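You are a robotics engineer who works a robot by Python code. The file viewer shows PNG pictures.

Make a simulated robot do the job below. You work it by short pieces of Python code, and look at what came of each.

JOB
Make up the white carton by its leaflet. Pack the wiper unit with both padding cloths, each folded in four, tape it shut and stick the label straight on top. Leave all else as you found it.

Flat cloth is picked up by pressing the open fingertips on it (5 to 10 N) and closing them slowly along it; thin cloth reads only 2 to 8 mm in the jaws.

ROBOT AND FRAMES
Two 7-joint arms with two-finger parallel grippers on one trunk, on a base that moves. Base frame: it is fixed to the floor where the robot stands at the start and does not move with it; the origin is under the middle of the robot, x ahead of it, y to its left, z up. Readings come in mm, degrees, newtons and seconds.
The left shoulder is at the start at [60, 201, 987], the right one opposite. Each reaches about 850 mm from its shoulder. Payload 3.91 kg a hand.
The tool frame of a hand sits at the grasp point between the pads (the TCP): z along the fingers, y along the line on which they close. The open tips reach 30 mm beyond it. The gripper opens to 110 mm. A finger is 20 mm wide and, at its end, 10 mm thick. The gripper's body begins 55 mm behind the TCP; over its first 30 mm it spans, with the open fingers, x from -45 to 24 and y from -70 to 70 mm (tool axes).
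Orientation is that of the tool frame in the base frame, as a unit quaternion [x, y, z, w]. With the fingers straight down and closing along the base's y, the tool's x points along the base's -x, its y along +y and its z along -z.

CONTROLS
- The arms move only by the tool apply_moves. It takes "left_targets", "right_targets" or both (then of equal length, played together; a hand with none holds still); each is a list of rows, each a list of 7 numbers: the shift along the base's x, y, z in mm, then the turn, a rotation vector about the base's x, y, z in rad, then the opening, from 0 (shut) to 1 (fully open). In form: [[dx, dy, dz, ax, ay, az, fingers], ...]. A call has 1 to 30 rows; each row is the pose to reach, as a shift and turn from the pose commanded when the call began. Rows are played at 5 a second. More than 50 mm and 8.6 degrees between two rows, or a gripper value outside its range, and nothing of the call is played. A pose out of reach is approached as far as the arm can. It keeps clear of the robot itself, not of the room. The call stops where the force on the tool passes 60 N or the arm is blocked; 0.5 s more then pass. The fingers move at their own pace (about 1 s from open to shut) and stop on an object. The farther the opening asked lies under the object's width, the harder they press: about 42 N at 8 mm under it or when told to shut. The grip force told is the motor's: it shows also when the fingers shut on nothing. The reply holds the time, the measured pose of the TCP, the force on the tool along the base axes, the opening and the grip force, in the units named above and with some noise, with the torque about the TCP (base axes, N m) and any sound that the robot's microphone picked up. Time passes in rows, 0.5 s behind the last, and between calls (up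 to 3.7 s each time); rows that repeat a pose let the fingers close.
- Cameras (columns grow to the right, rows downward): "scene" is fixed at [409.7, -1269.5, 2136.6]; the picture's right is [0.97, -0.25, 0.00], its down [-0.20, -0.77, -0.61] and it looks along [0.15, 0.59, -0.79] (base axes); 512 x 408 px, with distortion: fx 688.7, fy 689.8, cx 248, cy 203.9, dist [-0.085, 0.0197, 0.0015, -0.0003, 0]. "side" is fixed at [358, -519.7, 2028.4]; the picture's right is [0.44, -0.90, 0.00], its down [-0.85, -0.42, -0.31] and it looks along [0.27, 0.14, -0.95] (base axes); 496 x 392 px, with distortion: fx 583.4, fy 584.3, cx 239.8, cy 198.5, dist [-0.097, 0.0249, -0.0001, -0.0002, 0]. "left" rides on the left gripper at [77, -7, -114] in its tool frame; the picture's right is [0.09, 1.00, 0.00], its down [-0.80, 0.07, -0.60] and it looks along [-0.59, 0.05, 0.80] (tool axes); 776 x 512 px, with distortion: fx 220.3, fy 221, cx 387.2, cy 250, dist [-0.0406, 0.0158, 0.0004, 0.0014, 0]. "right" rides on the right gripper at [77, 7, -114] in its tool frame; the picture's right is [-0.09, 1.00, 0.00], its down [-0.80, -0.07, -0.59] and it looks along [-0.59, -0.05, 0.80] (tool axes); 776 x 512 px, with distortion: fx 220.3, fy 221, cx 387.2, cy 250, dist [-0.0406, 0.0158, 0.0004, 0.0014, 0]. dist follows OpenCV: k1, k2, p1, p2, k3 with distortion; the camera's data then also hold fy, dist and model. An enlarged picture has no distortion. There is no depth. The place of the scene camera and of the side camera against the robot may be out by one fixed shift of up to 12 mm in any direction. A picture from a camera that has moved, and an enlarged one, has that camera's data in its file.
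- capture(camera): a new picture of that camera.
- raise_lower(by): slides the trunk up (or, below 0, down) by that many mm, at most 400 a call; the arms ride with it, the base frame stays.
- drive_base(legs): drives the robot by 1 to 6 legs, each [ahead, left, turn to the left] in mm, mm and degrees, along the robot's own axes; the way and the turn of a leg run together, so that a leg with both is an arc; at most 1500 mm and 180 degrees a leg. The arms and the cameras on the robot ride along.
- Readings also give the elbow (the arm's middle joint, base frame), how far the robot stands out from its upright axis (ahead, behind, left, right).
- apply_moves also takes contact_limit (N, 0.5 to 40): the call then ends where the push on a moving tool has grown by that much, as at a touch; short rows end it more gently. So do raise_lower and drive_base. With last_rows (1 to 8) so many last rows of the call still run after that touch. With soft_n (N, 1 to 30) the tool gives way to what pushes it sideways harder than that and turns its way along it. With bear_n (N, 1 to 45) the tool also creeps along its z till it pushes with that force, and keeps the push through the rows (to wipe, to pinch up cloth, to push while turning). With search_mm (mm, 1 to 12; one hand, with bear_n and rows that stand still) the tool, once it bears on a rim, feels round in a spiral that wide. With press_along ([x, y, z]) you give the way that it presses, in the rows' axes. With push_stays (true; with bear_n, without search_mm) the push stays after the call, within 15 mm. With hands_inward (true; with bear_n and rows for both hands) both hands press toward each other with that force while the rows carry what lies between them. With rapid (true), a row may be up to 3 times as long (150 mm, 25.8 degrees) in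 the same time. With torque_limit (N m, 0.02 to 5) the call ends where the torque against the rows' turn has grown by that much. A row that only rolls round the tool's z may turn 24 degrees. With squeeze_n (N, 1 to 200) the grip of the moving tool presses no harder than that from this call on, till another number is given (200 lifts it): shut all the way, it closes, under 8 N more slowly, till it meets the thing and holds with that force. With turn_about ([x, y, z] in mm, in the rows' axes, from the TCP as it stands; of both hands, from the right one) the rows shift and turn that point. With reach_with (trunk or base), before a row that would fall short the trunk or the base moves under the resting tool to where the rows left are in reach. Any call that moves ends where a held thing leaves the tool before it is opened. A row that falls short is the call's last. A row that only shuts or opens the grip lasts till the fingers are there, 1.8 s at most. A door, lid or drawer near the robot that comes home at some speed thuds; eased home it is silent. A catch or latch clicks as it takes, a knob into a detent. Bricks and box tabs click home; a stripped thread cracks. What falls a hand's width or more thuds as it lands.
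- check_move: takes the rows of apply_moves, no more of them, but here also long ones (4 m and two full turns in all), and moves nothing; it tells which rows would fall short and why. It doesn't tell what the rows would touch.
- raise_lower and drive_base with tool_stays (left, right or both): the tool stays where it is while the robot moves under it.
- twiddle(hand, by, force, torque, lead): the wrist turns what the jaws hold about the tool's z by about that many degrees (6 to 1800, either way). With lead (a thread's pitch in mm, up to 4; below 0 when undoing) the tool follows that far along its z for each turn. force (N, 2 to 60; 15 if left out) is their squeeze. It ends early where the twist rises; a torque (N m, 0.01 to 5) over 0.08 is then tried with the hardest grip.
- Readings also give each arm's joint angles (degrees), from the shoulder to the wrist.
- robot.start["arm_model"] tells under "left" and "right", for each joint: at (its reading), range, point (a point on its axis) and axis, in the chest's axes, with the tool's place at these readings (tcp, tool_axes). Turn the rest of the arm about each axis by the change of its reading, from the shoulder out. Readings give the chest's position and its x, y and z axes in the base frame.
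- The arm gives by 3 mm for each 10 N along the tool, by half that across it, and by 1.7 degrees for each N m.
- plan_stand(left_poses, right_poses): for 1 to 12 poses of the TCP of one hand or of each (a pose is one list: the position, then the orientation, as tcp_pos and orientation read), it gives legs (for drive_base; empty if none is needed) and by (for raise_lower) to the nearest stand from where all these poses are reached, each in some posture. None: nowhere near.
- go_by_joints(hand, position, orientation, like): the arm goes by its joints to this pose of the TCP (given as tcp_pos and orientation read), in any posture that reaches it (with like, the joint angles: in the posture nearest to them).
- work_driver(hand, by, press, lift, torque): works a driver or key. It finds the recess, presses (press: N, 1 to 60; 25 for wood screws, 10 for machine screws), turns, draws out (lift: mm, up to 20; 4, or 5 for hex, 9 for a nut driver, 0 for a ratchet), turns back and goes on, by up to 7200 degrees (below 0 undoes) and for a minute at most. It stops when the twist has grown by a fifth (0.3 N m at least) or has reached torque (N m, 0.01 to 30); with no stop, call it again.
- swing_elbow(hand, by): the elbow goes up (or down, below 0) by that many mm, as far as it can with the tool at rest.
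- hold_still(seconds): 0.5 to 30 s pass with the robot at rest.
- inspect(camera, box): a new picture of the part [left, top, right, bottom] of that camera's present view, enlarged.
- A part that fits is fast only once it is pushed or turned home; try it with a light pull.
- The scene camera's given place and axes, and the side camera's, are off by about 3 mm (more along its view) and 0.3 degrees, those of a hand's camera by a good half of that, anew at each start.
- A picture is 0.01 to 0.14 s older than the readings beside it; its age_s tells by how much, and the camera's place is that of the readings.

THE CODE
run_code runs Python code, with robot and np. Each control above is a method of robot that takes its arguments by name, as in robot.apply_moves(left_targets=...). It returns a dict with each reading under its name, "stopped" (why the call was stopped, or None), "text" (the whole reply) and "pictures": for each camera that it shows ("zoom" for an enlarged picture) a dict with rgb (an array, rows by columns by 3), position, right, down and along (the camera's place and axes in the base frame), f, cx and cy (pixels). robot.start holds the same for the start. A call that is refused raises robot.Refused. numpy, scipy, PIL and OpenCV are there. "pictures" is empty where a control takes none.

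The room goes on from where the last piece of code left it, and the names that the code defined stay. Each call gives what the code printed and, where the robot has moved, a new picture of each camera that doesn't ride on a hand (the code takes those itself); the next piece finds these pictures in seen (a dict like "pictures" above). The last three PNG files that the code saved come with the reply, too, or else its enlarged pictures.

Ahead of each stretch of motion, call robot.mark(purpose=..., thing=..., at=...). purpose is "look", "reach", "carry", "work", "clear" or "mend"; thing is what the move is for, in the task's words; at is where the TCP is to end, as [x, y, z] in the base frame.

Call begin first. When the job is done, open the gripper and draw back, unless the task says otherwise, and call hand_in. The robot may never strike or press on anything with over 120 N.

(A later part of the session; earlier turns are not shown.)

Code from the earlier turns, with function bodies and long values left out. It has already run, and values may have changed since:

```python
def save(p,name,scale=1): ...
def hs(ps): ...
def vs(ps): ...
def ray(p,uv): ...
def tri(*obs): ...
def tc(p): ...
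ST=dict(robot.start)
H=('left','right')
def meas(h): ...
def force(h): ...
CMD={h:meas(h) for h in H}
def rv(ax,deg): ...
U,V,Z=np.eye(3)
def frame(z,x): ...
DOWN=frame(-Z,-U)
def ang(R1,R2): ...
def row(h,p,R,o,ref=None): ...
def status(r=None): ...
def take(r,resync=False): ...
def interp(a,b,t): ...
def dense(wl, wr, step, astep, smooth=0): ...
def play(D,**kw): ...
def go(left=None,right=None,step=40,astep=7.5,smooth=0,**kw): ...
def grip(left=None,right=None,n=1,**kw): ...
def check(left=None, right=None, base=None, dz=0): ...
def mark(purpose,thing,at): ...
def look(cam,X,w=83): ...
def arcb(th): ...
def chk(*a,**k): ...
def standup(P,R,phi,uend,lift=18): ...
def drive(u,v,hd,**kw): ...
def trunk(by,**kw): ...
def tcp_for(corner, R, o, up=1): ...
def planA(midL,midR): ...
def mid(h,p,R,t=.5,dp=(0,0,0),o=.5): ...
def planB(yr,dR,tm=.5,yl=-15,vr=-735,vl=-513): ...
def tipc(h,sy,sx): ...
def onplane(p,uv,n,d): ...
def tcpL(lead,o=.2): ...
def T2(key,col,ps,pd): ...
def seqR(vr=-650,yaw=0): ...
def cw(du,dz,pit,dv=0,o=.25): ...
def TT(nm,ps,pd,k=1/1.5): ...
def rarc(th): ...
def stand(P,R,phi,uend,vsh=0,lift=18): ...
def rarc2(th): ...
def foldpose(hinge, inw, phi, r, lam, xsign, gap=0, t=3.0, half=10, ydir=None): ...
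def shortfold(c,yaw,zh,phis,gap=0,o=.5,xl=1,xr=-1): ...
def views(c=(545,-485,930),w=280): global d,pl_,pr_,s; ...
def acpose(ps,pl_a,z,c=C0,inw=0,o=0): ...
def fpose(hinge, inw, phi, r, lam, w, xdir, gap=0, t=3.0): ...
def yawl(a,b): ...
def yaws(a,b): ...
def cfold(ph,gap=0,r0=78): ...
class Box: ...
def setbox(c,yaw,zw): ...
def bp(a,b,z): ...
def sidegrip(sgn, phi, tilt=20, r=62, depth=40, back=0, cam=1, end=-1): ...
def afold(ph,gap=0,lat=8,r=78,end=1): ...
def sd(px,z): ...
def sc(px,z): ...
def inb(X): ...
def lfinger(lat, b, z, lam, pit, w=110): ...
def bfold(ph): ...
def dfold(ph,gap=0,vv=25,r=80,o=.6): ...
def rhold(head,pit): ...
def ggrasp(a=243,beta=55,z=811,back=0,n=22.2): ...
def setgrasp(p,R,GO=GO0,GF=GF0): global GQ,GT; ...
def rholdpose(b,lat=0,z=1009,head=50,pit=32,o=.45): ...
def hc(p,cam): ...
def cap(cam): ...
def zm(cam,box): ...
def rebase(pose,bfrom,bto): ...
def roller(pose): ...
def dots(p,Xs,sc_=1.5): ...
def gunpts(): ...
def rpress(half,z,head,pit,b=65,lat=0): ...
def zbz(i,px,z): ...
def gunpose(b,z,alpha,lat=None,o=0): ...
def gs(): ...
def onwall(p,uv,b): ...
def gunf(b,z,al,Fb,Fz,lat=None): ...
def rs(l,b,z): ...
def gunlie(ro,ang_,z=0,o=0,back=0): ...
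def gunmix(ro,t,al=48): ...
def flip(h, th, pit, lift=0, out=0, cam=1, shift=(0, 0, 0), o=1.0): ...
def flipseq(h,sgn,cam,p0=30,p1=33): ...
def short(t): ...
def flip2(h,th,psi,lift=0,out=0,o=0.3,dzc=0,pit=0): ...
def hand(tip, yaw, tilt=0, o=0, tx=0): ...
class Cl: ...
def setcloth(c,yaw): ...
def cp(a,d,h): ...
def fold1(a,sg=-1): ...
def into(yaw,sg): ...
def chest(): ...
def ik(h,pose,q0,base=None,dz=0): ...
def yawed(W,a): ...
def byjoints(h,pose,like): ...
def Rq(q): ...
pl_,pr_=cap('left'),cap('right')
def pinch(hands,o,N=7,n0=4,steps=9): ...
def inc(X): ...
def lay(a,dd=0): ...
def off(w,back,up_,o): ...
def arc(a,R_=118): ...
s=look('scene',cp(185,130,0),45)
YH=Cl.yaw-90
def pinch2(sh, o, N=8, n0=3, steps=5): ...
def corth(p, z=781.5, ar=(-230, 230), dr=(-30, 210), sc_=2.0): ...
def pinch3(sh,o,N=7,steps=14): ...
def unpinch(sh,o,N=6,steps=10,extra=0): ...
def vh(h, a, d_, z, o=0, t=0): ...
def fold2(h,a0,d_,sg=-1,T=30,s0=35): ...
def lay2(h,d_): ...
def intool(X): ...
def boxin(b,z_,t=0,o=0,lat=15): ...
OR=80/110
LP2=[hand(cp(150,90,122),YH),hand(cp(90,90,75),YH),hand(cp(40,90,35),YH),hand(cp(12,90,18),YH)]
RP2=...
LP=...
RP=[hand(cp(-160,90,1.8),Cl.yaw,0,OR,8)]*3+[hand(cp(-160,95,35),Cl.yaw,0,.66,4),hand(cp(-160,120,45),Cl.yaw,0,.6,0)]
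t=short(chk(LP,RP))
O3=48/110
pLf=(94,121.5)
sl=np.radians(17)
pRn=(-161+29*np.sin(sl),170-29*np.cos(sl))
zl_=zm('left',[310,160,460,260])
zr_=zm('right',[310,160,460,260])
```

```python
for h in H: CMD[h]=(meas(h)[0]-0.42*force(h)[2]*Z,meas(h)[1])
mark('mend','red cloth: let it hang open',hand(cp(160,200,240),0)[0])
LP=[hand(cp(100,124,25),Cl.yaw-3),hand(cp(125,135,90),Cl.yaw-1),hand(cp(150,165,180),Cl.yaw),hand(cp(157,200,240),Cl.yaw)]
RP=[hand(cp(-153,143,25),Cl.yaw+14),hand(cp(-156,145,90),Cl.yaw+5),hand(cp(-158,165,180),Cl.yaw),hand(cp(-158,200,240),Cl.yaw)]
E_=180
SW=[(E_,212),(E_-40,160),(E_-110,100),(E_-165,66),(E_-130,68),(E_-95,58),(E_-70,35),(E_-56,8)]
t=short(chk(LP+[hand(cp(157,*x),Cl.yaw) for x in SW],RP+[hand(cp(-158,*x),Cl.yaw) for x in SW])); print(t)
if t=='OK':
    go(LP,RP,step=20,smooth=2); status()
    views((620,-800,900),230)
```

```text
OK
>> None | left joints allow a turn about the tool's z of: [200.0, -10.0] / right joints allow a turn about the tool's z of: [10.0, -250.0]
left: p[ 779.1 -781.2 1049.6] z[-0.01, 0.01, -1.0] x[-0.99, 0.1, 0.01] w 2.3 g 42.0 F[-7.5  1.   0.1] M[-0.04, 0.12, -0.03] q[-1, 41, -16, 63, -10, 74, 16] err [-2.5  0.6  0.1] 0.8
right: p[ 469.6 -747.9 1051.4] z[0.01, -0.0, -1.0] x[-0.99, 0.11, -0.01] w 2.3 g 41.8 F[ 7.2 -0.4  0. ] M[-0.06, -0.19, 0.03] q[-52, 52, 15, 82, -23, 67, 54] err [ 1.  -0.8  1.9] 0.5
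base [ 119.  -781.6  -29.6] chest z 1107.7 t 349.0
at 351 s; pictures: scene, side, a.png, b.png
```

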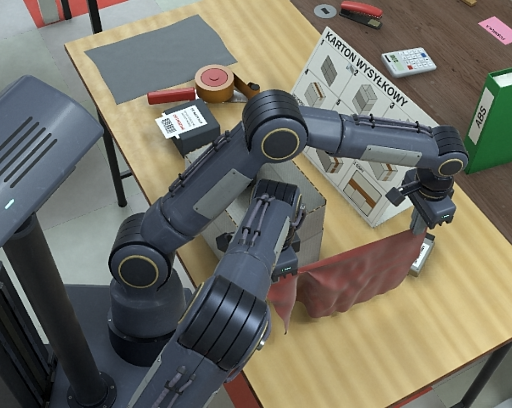

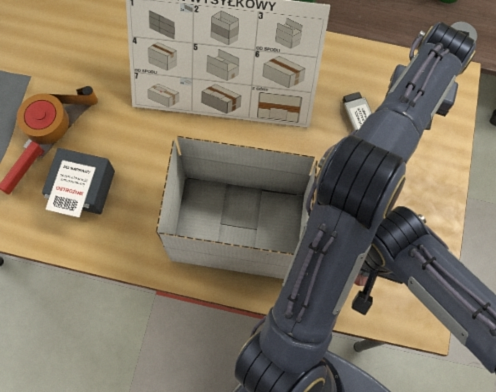

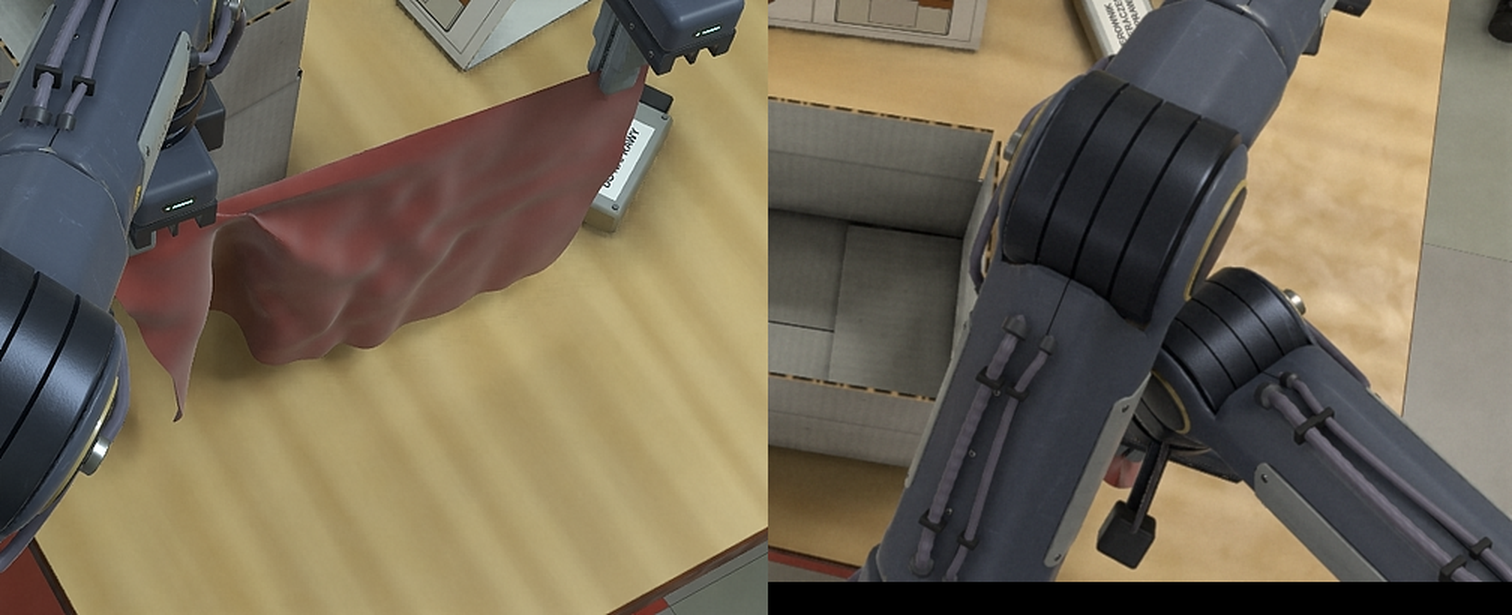

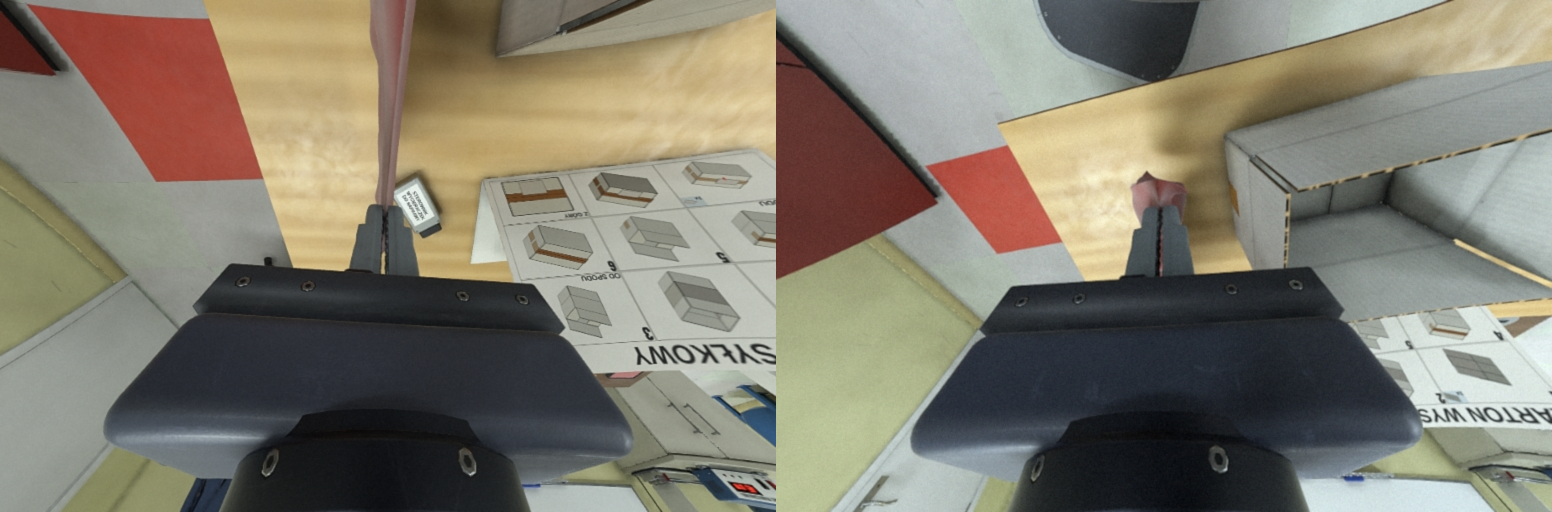

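```python
go([hand(cp(152,200,238),Cl.yaw)],[hand(cp(-153,200,238),Cl.yaw)],step=6); status()
s=look('scene',(590,-765,900),160); zr_=zm('right',[320,140,460,233]); zl_=zm('left',[290,0,490,230]); save(s,'a.png',2); save(hs([zl_,zr_]),'b.png')
```

```text
>> None | left joints allow a turn about the tool's z of: [200.0, -40.0] / right joints allow a turn about the tool's z of: [160.0, -250.0]
left: p[ 776.  -780.3 1048.1] z[-0.0, 0.01, -1.0] x[-0.99, 0.1, 0.0] w 2.3 g 41.8 F[-1.6  0.3  0.4] M[-0.02, 0.04, -0.03] q[-1, 41, -16, 65, -10, 72, 16] err [-0.6  1.   0.6] 0.6
right: p[ 473.2 -748.5 1048.6] z[-0.0, -0.0, -1.0] x[-0.99, 0.11, 0.0] w 2.3 g 41.6 F[1.9 0.2 0.2] M[-0.06, 0.0, 0.04] q[-52, 52, 15, 82, -23, 68, 53] err [-0.3 -0.8  1.1] 0.2
base [ 119.  -781.7  -29.6] chest z 1107.7 t 351.9
at 354 s; pictures: scene, side, a.png, b.png
```

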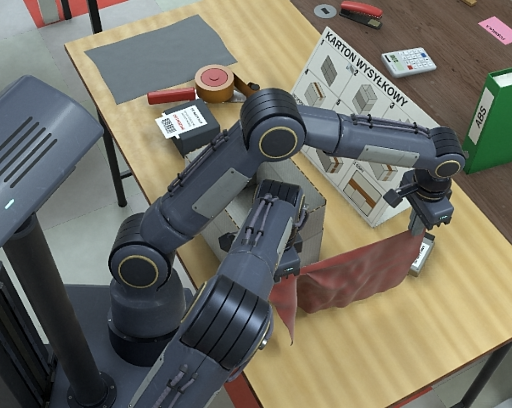

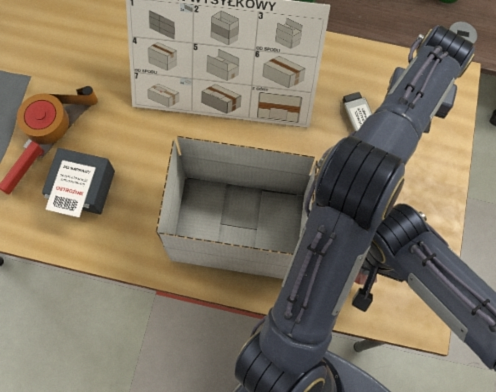

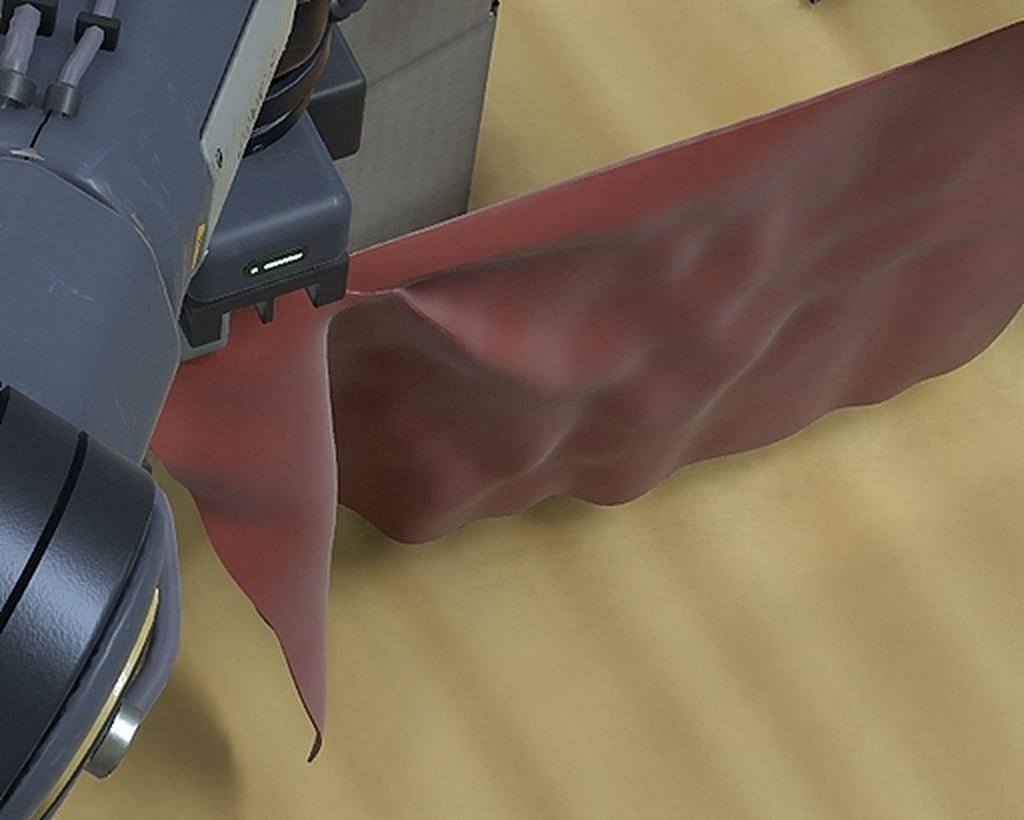

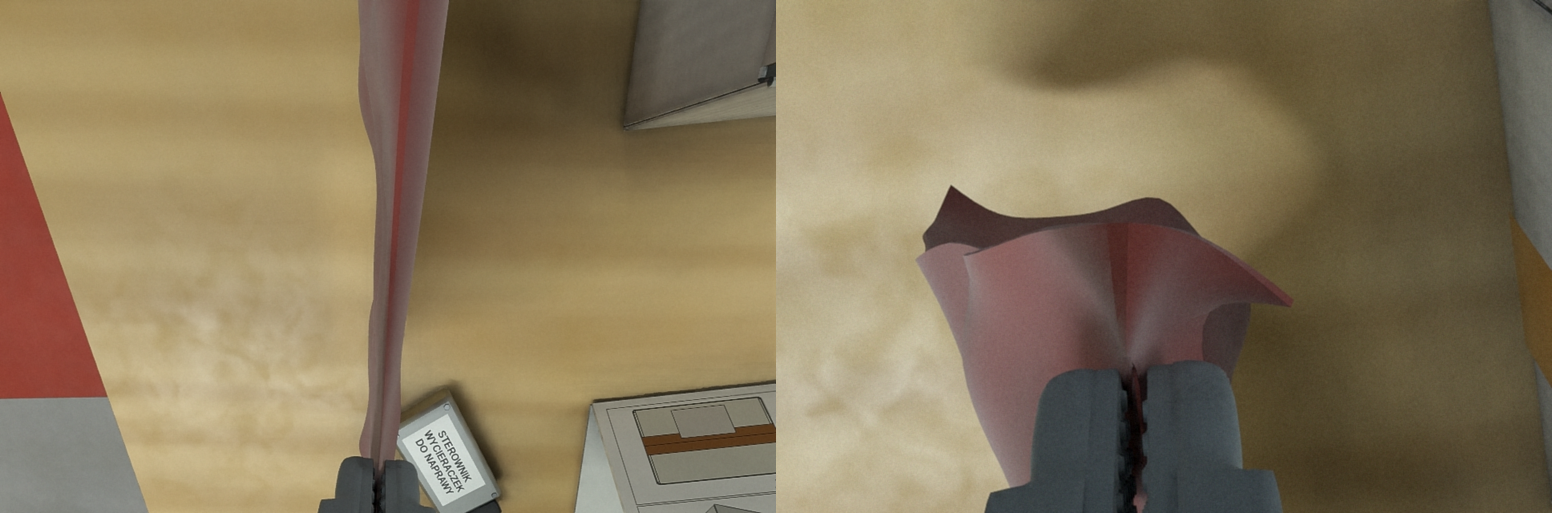

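```python
import inspect as _i
print(status())
```

```text
left: p[ 776.  -780.3 1048.1] z[-0.0, 0.01, -1.0] x[-0.99, 0.1, 0.0] w 2.3 g 41.8 F[-1.6  0.3  0.4] M[-0.02, 0.04, -0.03] q[-1, 41, -16, 65, -10, 72, 16] err [-0.6  1.   0.6] 0.6
right: p[ 473.2 -748.5 1048.6] z[-0.0, -0.0, -1.0] x[-0.99, 0.11, 0.0] w 2.3 g 41.6 F[1.9 0.2 0.2] M[-0.06, 0.0, 0.04] q[-52, 52, 15, 82, -23, 68, 53] err [-0.3 -0.8  1.1] 0.2
base [ 119.  -781.7  -29.6] chest z 1107.7 t 351.9
None
at 354 s; pictures: none, as the robot has not moved
```

```python
views((620,-800,900),520)
save(hs([cap('scene'),cap('side')]),'c.png',1.5)
print(SW if 'SW' in globals() else None)
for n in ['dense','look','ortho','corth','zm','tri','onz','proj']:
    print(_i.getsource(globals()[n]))
```

```text
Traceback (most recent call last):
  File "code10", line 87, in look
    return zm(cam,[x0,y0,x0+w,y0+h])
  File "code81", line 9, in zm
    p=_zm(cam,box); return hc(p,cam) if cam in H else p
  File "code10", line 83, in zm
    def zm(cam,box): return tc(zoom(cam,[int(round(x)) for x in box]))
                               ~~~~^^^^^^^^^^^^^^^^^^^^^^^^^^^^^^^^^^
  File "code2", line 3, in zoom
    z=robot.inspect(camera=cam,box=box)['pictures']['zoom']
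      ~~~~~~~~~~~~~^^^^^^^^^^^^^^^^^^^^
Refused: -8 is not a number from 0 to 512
at 354 s; pictures: none, as the robot has not moved
```

```python
views((620,-800,900),300)
save(hs([cap('scene'),cap('side')]),'c.png',1.5)
print(SW if 'SW' in globals() else None)
```

```text
[(180, 212), (140, 160), (70, 100), (15, 66), (50, 68), (85, 58), (110, 35), (124, 8)]
at 354 s; pictures: a.png, b.png, c.png
```

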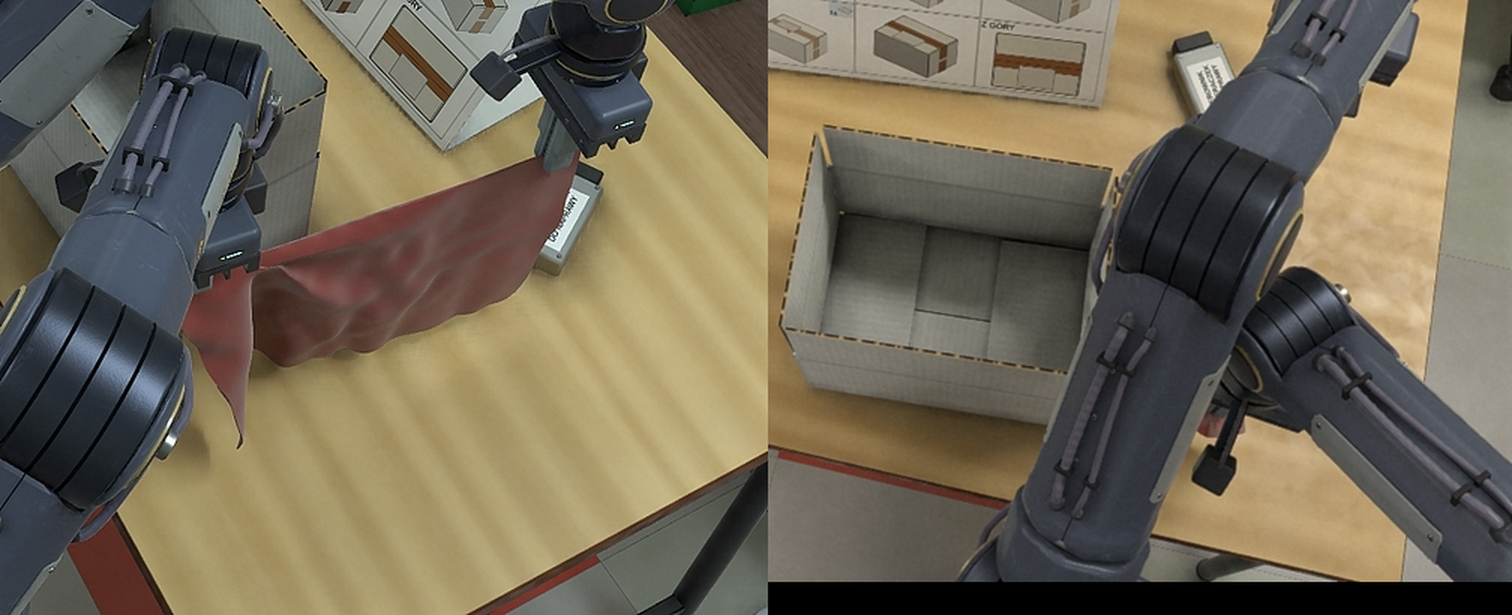

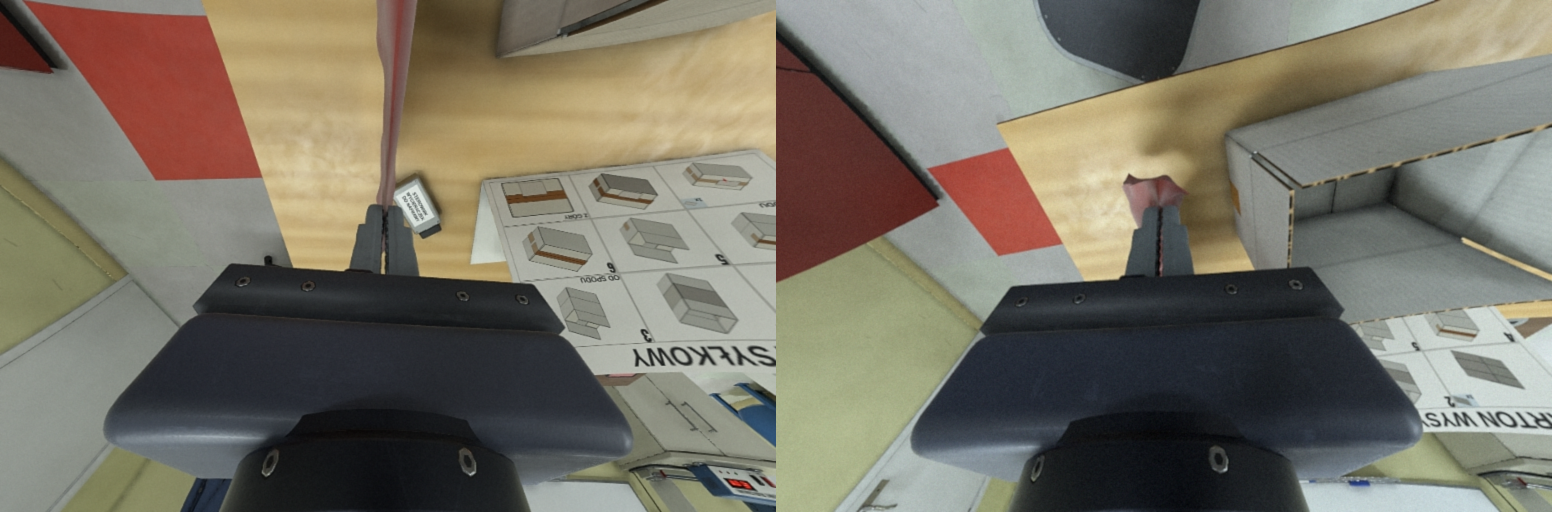

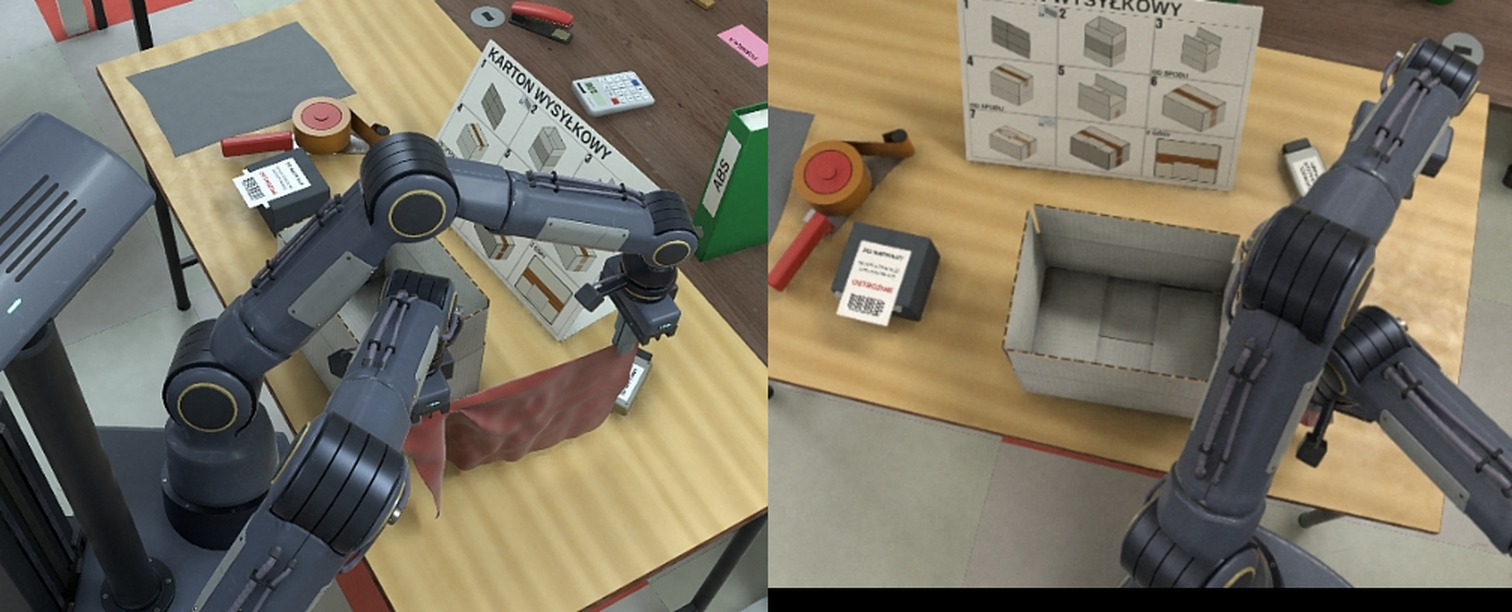

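```python
setcloth((603,-985),0)
LAY=[(90,236),(5,222),(-3,206),(40,170),(100,120),(160,65),(200,25),(214,8)]
wl=[hand(cp(152.5,d_,h_),0) for d_,h_ in LAY]; wr=[hand(cp(-152.5,d_,h_),0) for d_,h_ in LAY]
print(chk(wl,wr))
z1=look('scene',(480,-770,900),110); save(z1,'a.png',1.5)
```

```text
every row is in reach
at 354 s; pictures: scene, side, a.png
```

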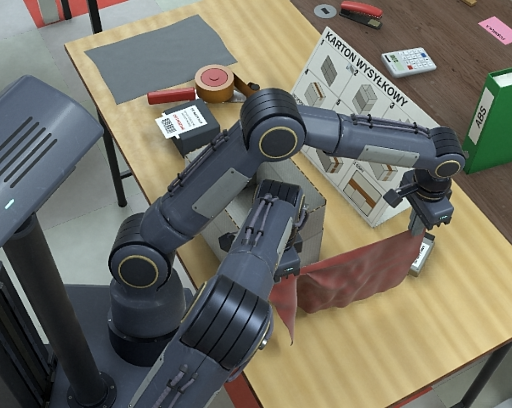

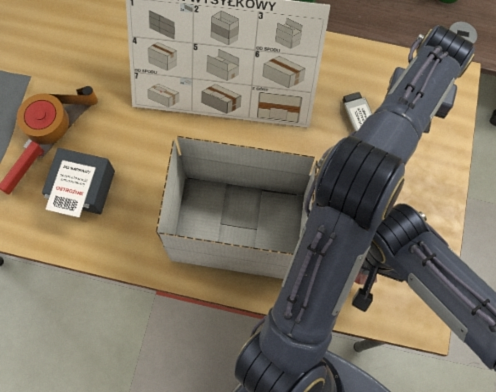

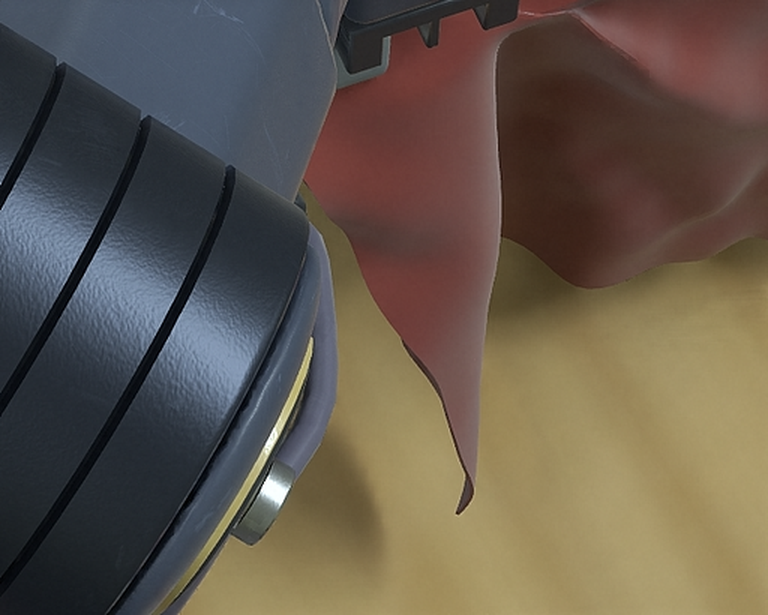

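```python
setcloth((603.5,-963.3),-6.3)
for nm,uv in dict(corner=(460,512),e1=(490,300),e2=(498,45),e3=(575,12),low=(595,287),left=(305,182),l2=(403,340)).items():
    print(nm,[inc(onplane(z1,uv,cp(0,d_,0),Cl.v)).tolist() for d_ in (200,170,140)])
z2=look('scene',(540,-770,960),85); z3=zm('right',[310,130,460,280]); z4=zm('left',[320,0,470,230])
save(z2,'a.png',1.5); save(hs([z3,z4]),'b.png')
setcloth((603,-985),0)
```

```text
corner [[421.5, 740.8, -1933.1], [423.0, 742.7, -1938.4], [424.3, 744.5, -1943.6]]
e1 [[542.7, 932.2, -1873.0], [542.2, 931.6, -1871.6], [541.8, 931.0, -1870.2]]
e2 [[655.0, 1170.5, -1763.3], [651.7, 1165.8, -1754.0], [648.5, 1161.2, -1745.0]]
e3 [[785.6, 1217.3, -1840.1], [781.3, 1211.6, -1828.9], [777.2, 1206.1, -1818.2]]
low [[700.9, 954.5, -1996.5], [700.1, 953.5, -1994.2], [699.4, 952.6, -1992.0]]
left [[341.6, 1018.0, -1614.9], [340.5, 1016.1, -1610.9], [339.4, 1014.2, -1606.9]]
l2 [[410.0, 889.3, -1791.0], [410.0, 889.3, -1791.0], [410.0, 889.4, -1791.1]]
at 354 s; pictures: a.png, b.png
```

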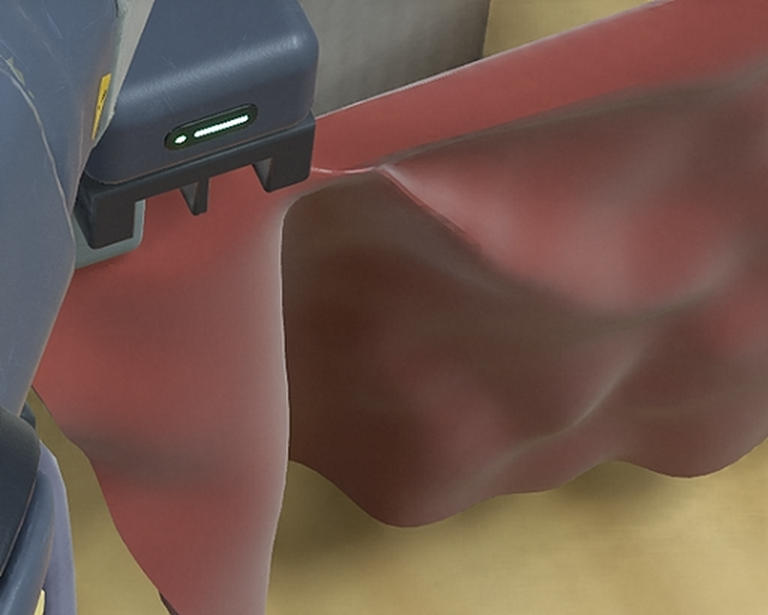

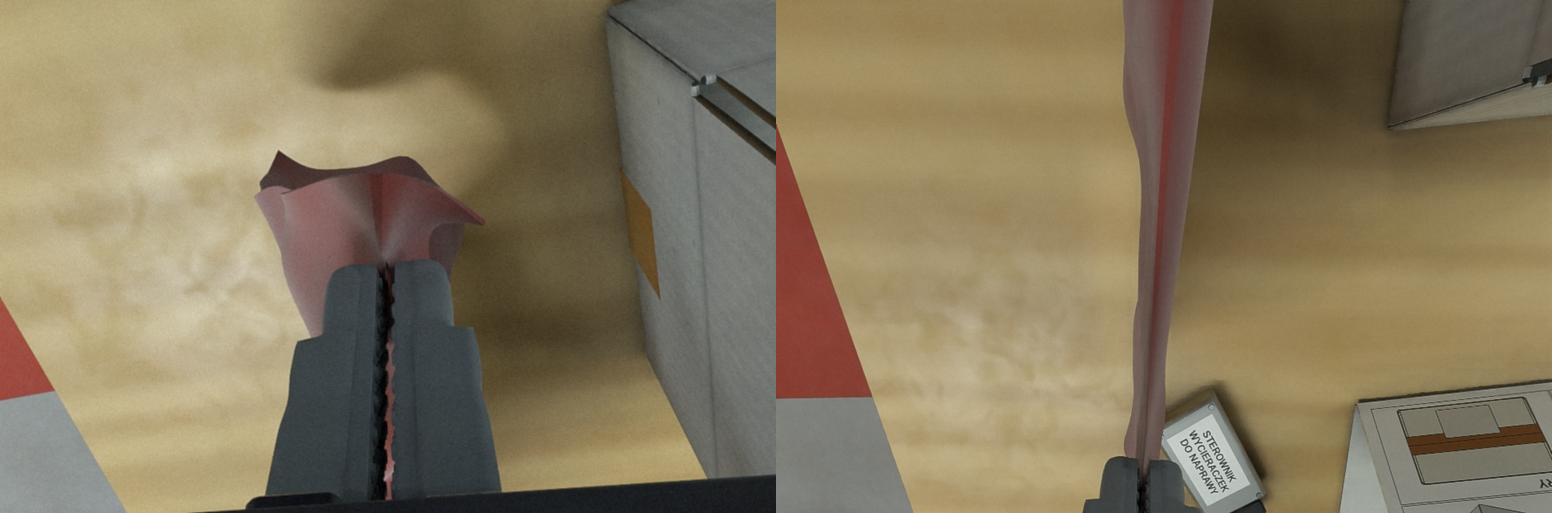

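```python
setcloth((603.5,-963.3),-6.3)
def onpl(p,uv,X0,n):
    o,v=ray(p,uv); return o+v*((X0-o)@n)/(v@n)
for nm,uv in dict(corner=(460,512),e1=(490,300),e2=(498,45),e3=(575,12),low=(595,287),left=(305,182),l2=(403,340)).items():
    print(nm,[inc(onpl(z1,uv,cp(0,d_,0),Cl.v)).tolist() for d_ in (200,170,140)])
X,e=tri((z1,(460,512)),(z3,(279,151))); print(inc(X),e)
X,e=tri((z1,(460,512)),(z3,(256,195))); print(inc(X),e)
setcloth((603,-985),0)
```

```text
corner [[15.3, 200.0, -395.1], [-7.2, 170.0, -309.8], [-29.8, 140.0, -224.5]]
e1 [[5.0, 200.0, -119.3], [-17.1, 170.0, -47.5], [-39.1, 140.0, 24.4]]
e2 [[-19.4, 200.0, 144.5], [-40.2, 170.0, 203.5], [-61.0, 140.0, 262.5]]
e3 [[17.6, 200.0, 150.3], [-5.0, 170.0, 208.9], [-27.7, 140.0, 267.6]]
low [[68.7, 200.0, -150.8], [43.5, 170.0, -77.4], [18.4, 140.0, -4.1]]
left [[-108.4, 200.0, 79.6], [-124.9, 170.0, 141.7], [-141.4, 140.0, 203.9]]
l2 [[-42.7, 200.0, -129.1], [-62.4, 170.0, -56.8], [-82.1, 140.0, 15.6]]
[ -62.5  110.8 -146.2] [11.6, 11.6]
[ -60.7   97.8 -103.8] [0.9, 0.9]
at 354 s; pictures: none, as the robot has not moved
```

```python
setcloth((603.5,-963.3),-6.3)
for nm,uv in dict(corner=(460,512),e1=(490,300),e2=(498,45),e3=(575,12),low=(595,287),left=(305,182),l2=(403,340)).items():
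    uv=np.array(uv)/1.5
    print(nm,[inc(onpl(z1,uv,cp(0,d_,0),Cl.v)).tolist() for d_ in (230,200,170,140)])
for q in ((279,151),(256,195),(262,185)):
    X,e=tri((z1,(460/1.5,512/1.5)),(z3,q)); print(inc(X),e)
setcloth((603,-985),0)
```

```text
corner [[-81.2, 230.0, -159.4], [-98.2, 200.0, -89.0], [-115.2, 170.0, -18.6], [-132.2, 140.0, 51.7]]
e1 [[-79.1, 230.0, -8.9], [-96.2, 200.0, 54.5], [-113.3, 170.0, 117.9], [-130.4, 140.0, 181.2]]
e2 [[-86.3, 230.0, 151.3], [-103.1, 200.0, 207.2], [-119.8, 170.0, 263.1], [-136.6, 140.0, 319.0]]
e3 [[-61.9, 230.0, 155.2], [-79.8, 200.0, 210.9], [-97.7, 170.0, 266.6], [-115.6, 140.0, 322.4]]
low [[-40.9, 230.0, -25.9], [-59.7, 200.0, 38.3], [-78.6, 170.0, 102.4], [-97.5, 140.0, 166.6]]
left [[-146.3, 230.0, 109.3], [-160.2, 200.0, 167.2], [-174.2, 170.0, 225.1], [-188.2, 140.0, 282.9]]
l2 [[-109.0, 230.0, -15.2], [-124.7, 200.0, 48.4], [-140.4, 170.0, 112.1], [-156.1, 140.0, 175.8]]
[-129.2  145.1   39.8] [0.1, 0.1]
[-127.6  135.9   66.7] [8.0, 8.0]
[-127.7  138.1   60. ] [6.3, 6.3]
at 354 s; pictures: none, as the robot has not moved
```

```python
mark('mend','red padding cloth',wl[-1][0])
r=go(wl,wr,step=30,smooth=2,contact_limit=None) if False else go(wl,wr,step=30,smooth=2)
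print(r['stopped']); status()
s=look('scene',cp(0,110,0),240); save(s,'a.png',2); save(corth(s,781.5,(-230,230),(-30,290)),'b.png')
pl_,pr_=cap('left'),cap('right'); save(hs([pl_,pr_]),'c.png')
```

```text
>> None | left joints allow a turn about the tool's z of: [220.0, -180.0] / right joints allow a turn about the tool's z of: [180.0, -250.0]
None
left: p[ 755.3 -770.1  817.7] z[-0.01, 0.0, -1.0] x[-1.0, -0.0, 0.01] w 2.3 g 41.9 F[-1.7 -0.1  2.1] M[-0.02, 0.04, -0.05] q[7, 59, -16, 75, -9, 42, 21] err [-0.2  0.9  0.2] 0.6
right: p[ 450.  -772.   818.5] z[-0.0, -0.0, -1.0] x[-1.0, 0.0, 0.0] w 2.3 g 41.8 F[2.4 0.3 0.7] M[-0.01, -0.01, 0.02] q[-50, 74, 7, 93, -34, 35, 56] err [-0.5 -1.   1. ] 0.3
base [ 119.  -781.6  -29.6] chest z 1107.8 t 357.9
at 358 s; pictures: scene, side, a.png, b.png, c.png
```

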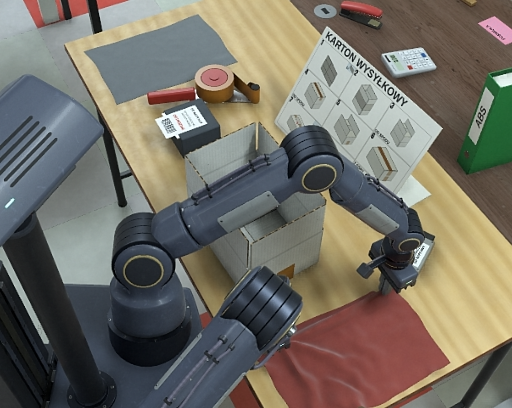

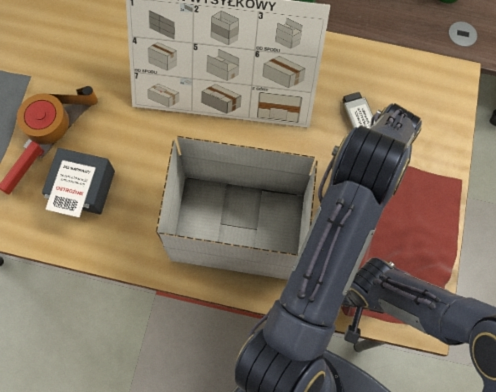

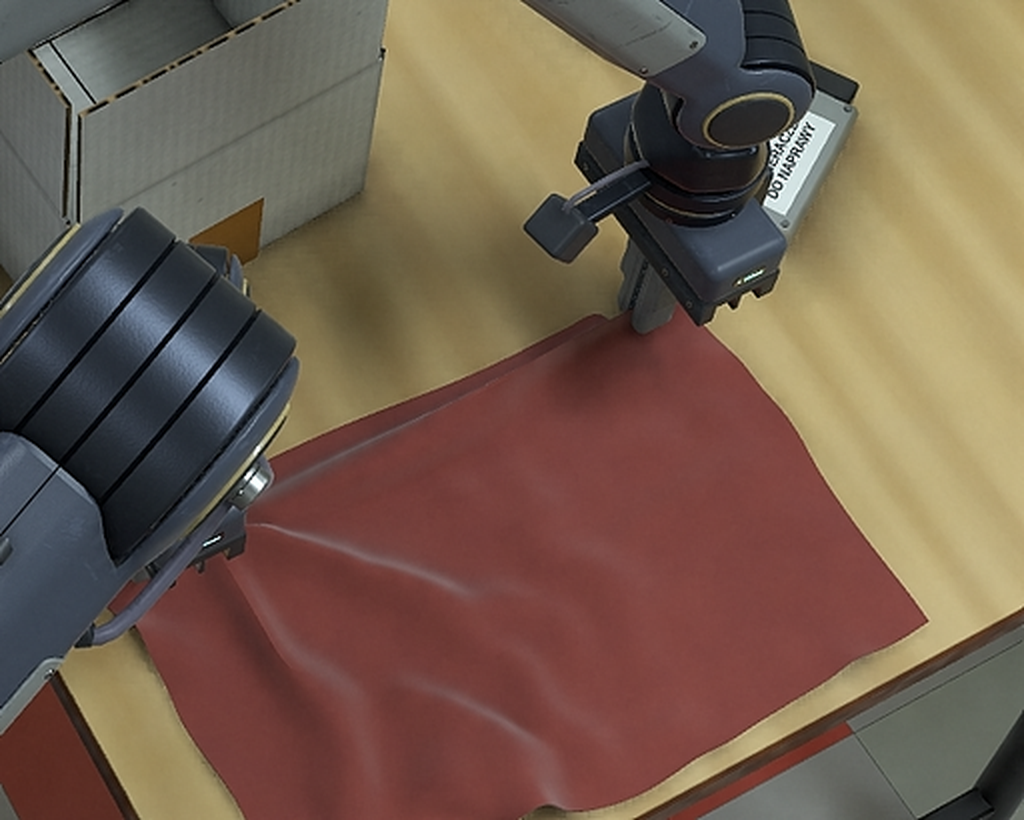

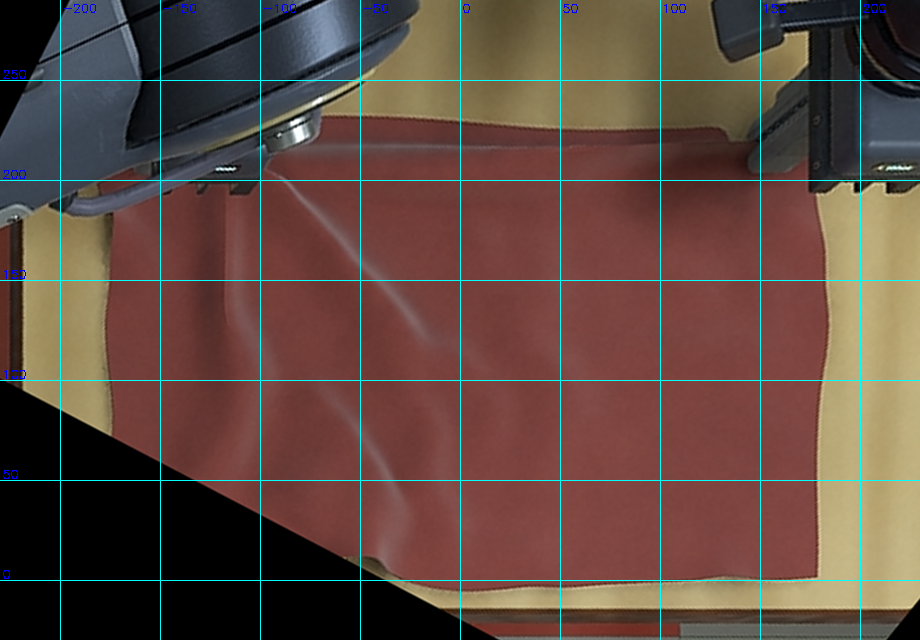

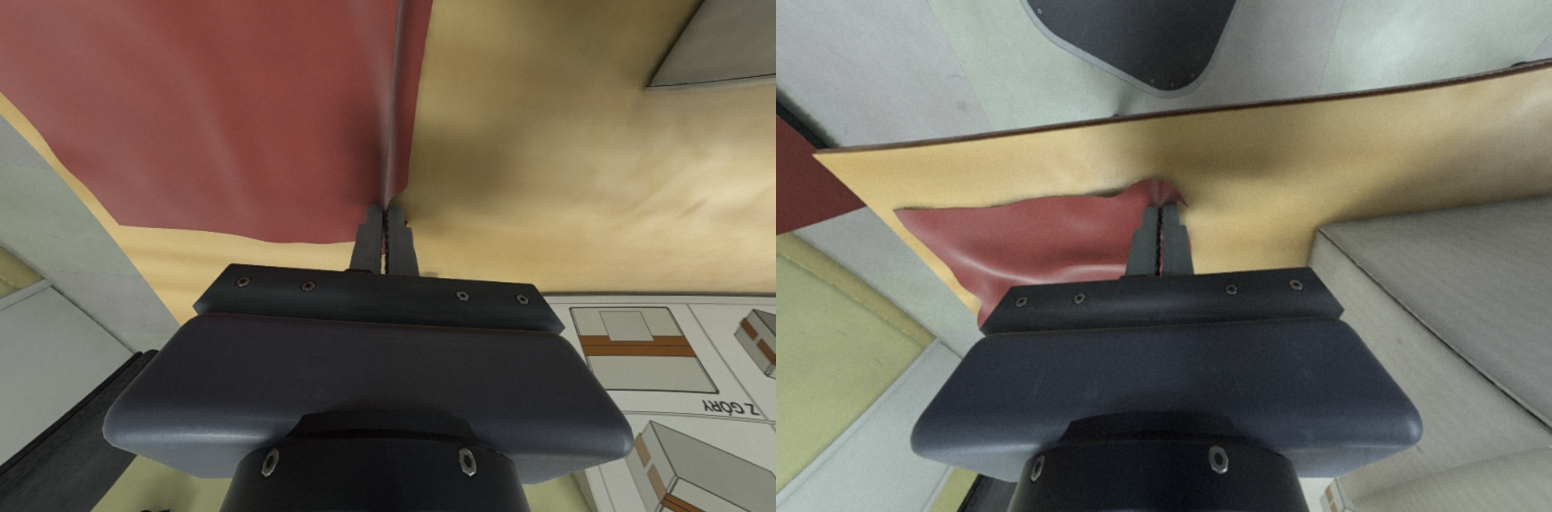

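```python
mark('mend','red padding cloth',hand(cp(152.5,240,0),0)[0])
r=go([hand(cp(152.5,216,-0.5),0)],[hand(cp(-152.5,216,0.5),0)],step=10)
r=unpinch({'left':Cl.v*24,'right':Cl.v*24},48/110,N=6)
for h in H: CMD[h]=(meas(h)[0]-0.42*force(h)[2]*Z,DOWN)
status()
s=look('scene',cp(0,110,0),240); save(s,'a.png',2); save(corth(s,781.5,(-230,230),(-30,290)),'b.png')
pl_,pr_=cap('left'),cap('right'); save(hs([pl_,pr_]),'c.png')
```

```text
>> None | left joints allow a turn about the tool's z of: [220.0, -180.0] / right joints allow a turn about the tool's z of: [0.0, -250.0]
>> None | left joints allow a turn about the tool's z of: [220.0, -180.0] / right joints allow a turn about the tool's z of: [170.0, -250.0]
left: p[ 755.9 -745.1  811.6] z[-0.0, 0.0, -1.0] x[-1.0, -0.01, 0.0] w 47.6 g 0.1 F[-1.1 -1.   7.2] M[-0.04, -0.04, -0.01] q[10, 58, -15, 77, -10, 40, 19] err [0. 0. 3.] 0.4
right: p[ 450.6 -747.3  812.2] z[-0.01, 0.01, -1.0] x[-1.0, -0.02, 0.01] w 47.8 g 0.2 F[ 4.5 -6.4  5.3] M[0.31, 0.29, 0.41] q[-51, 76, 8, 90, -34, 36, 55] err [0.  0.  2.2] 1.2
base [ 119.  -781.7  -29.6] chest z 1107.8 t 361.0
at 361 s; pictures: scene, side, a.png, b.png, c.png
```

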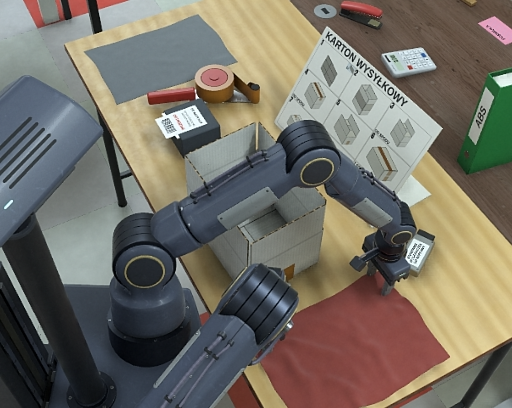

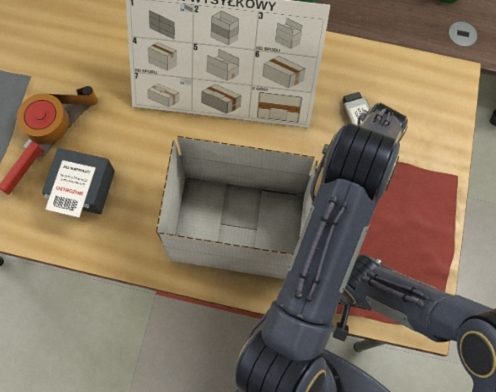

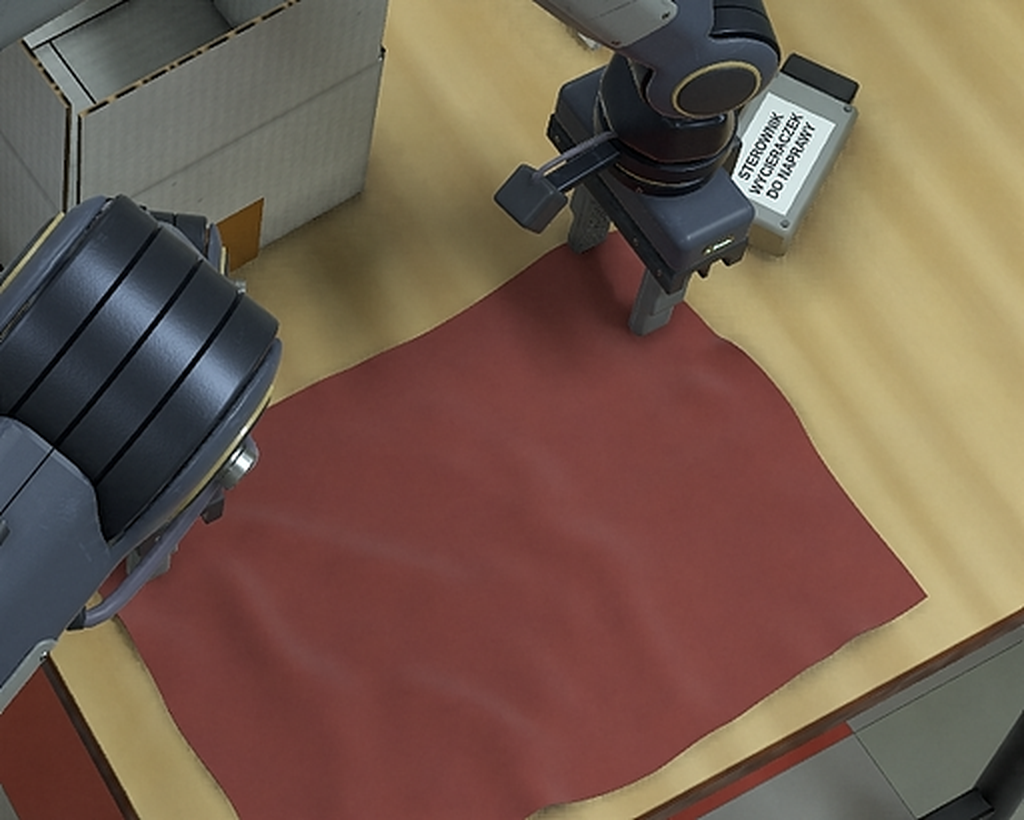

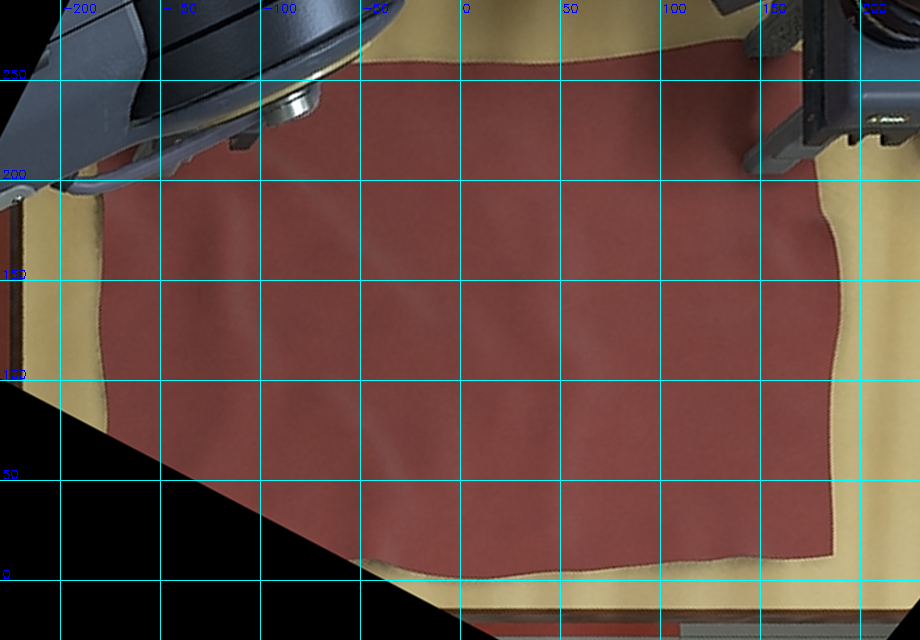

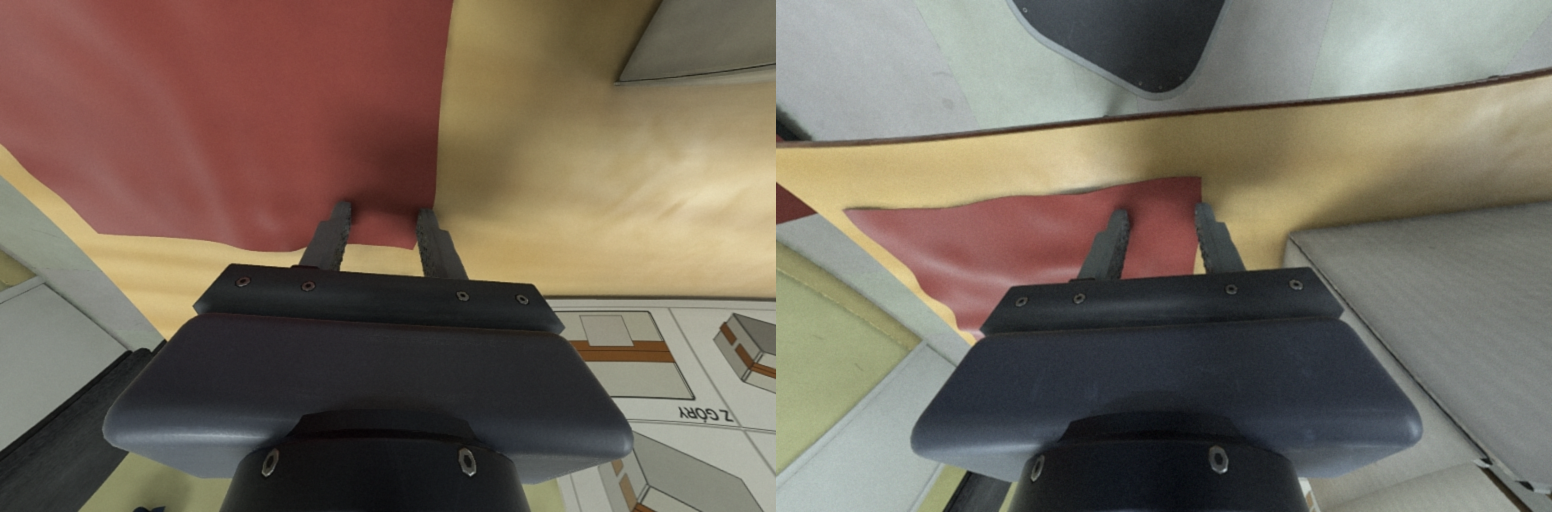

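```python
z1=look('side',(373,-745,930),110); z2=look('scene',(373,-745,930),110); save(hs([z1,z2]),'a.png',1.4)
save(corth(pr_,781.5,(-230,60),(-30,290),2.5),'b.png'); save(corth(pl_,781.5,(0,230),(-30,290),2.5),'c.png')
print({k:v for k,v in ST.items() if 'stand' in k or 'out' in k or 'elbow' in k})
```

```text
{'left_elbow': [705.0, -534.9, 1257.0], 'right_elbow': [548.0, -800.0, 1270.0], 'stands out': [590.0, 290.0, 410.0, 300.0], "left joints allow a turn about the tool's z of": [220.0, -180.0], "right joints allow a turn about the tool's z of": [170.0, -250.0]}
at 361 s; pictures: a.png, b.png, c.png
```

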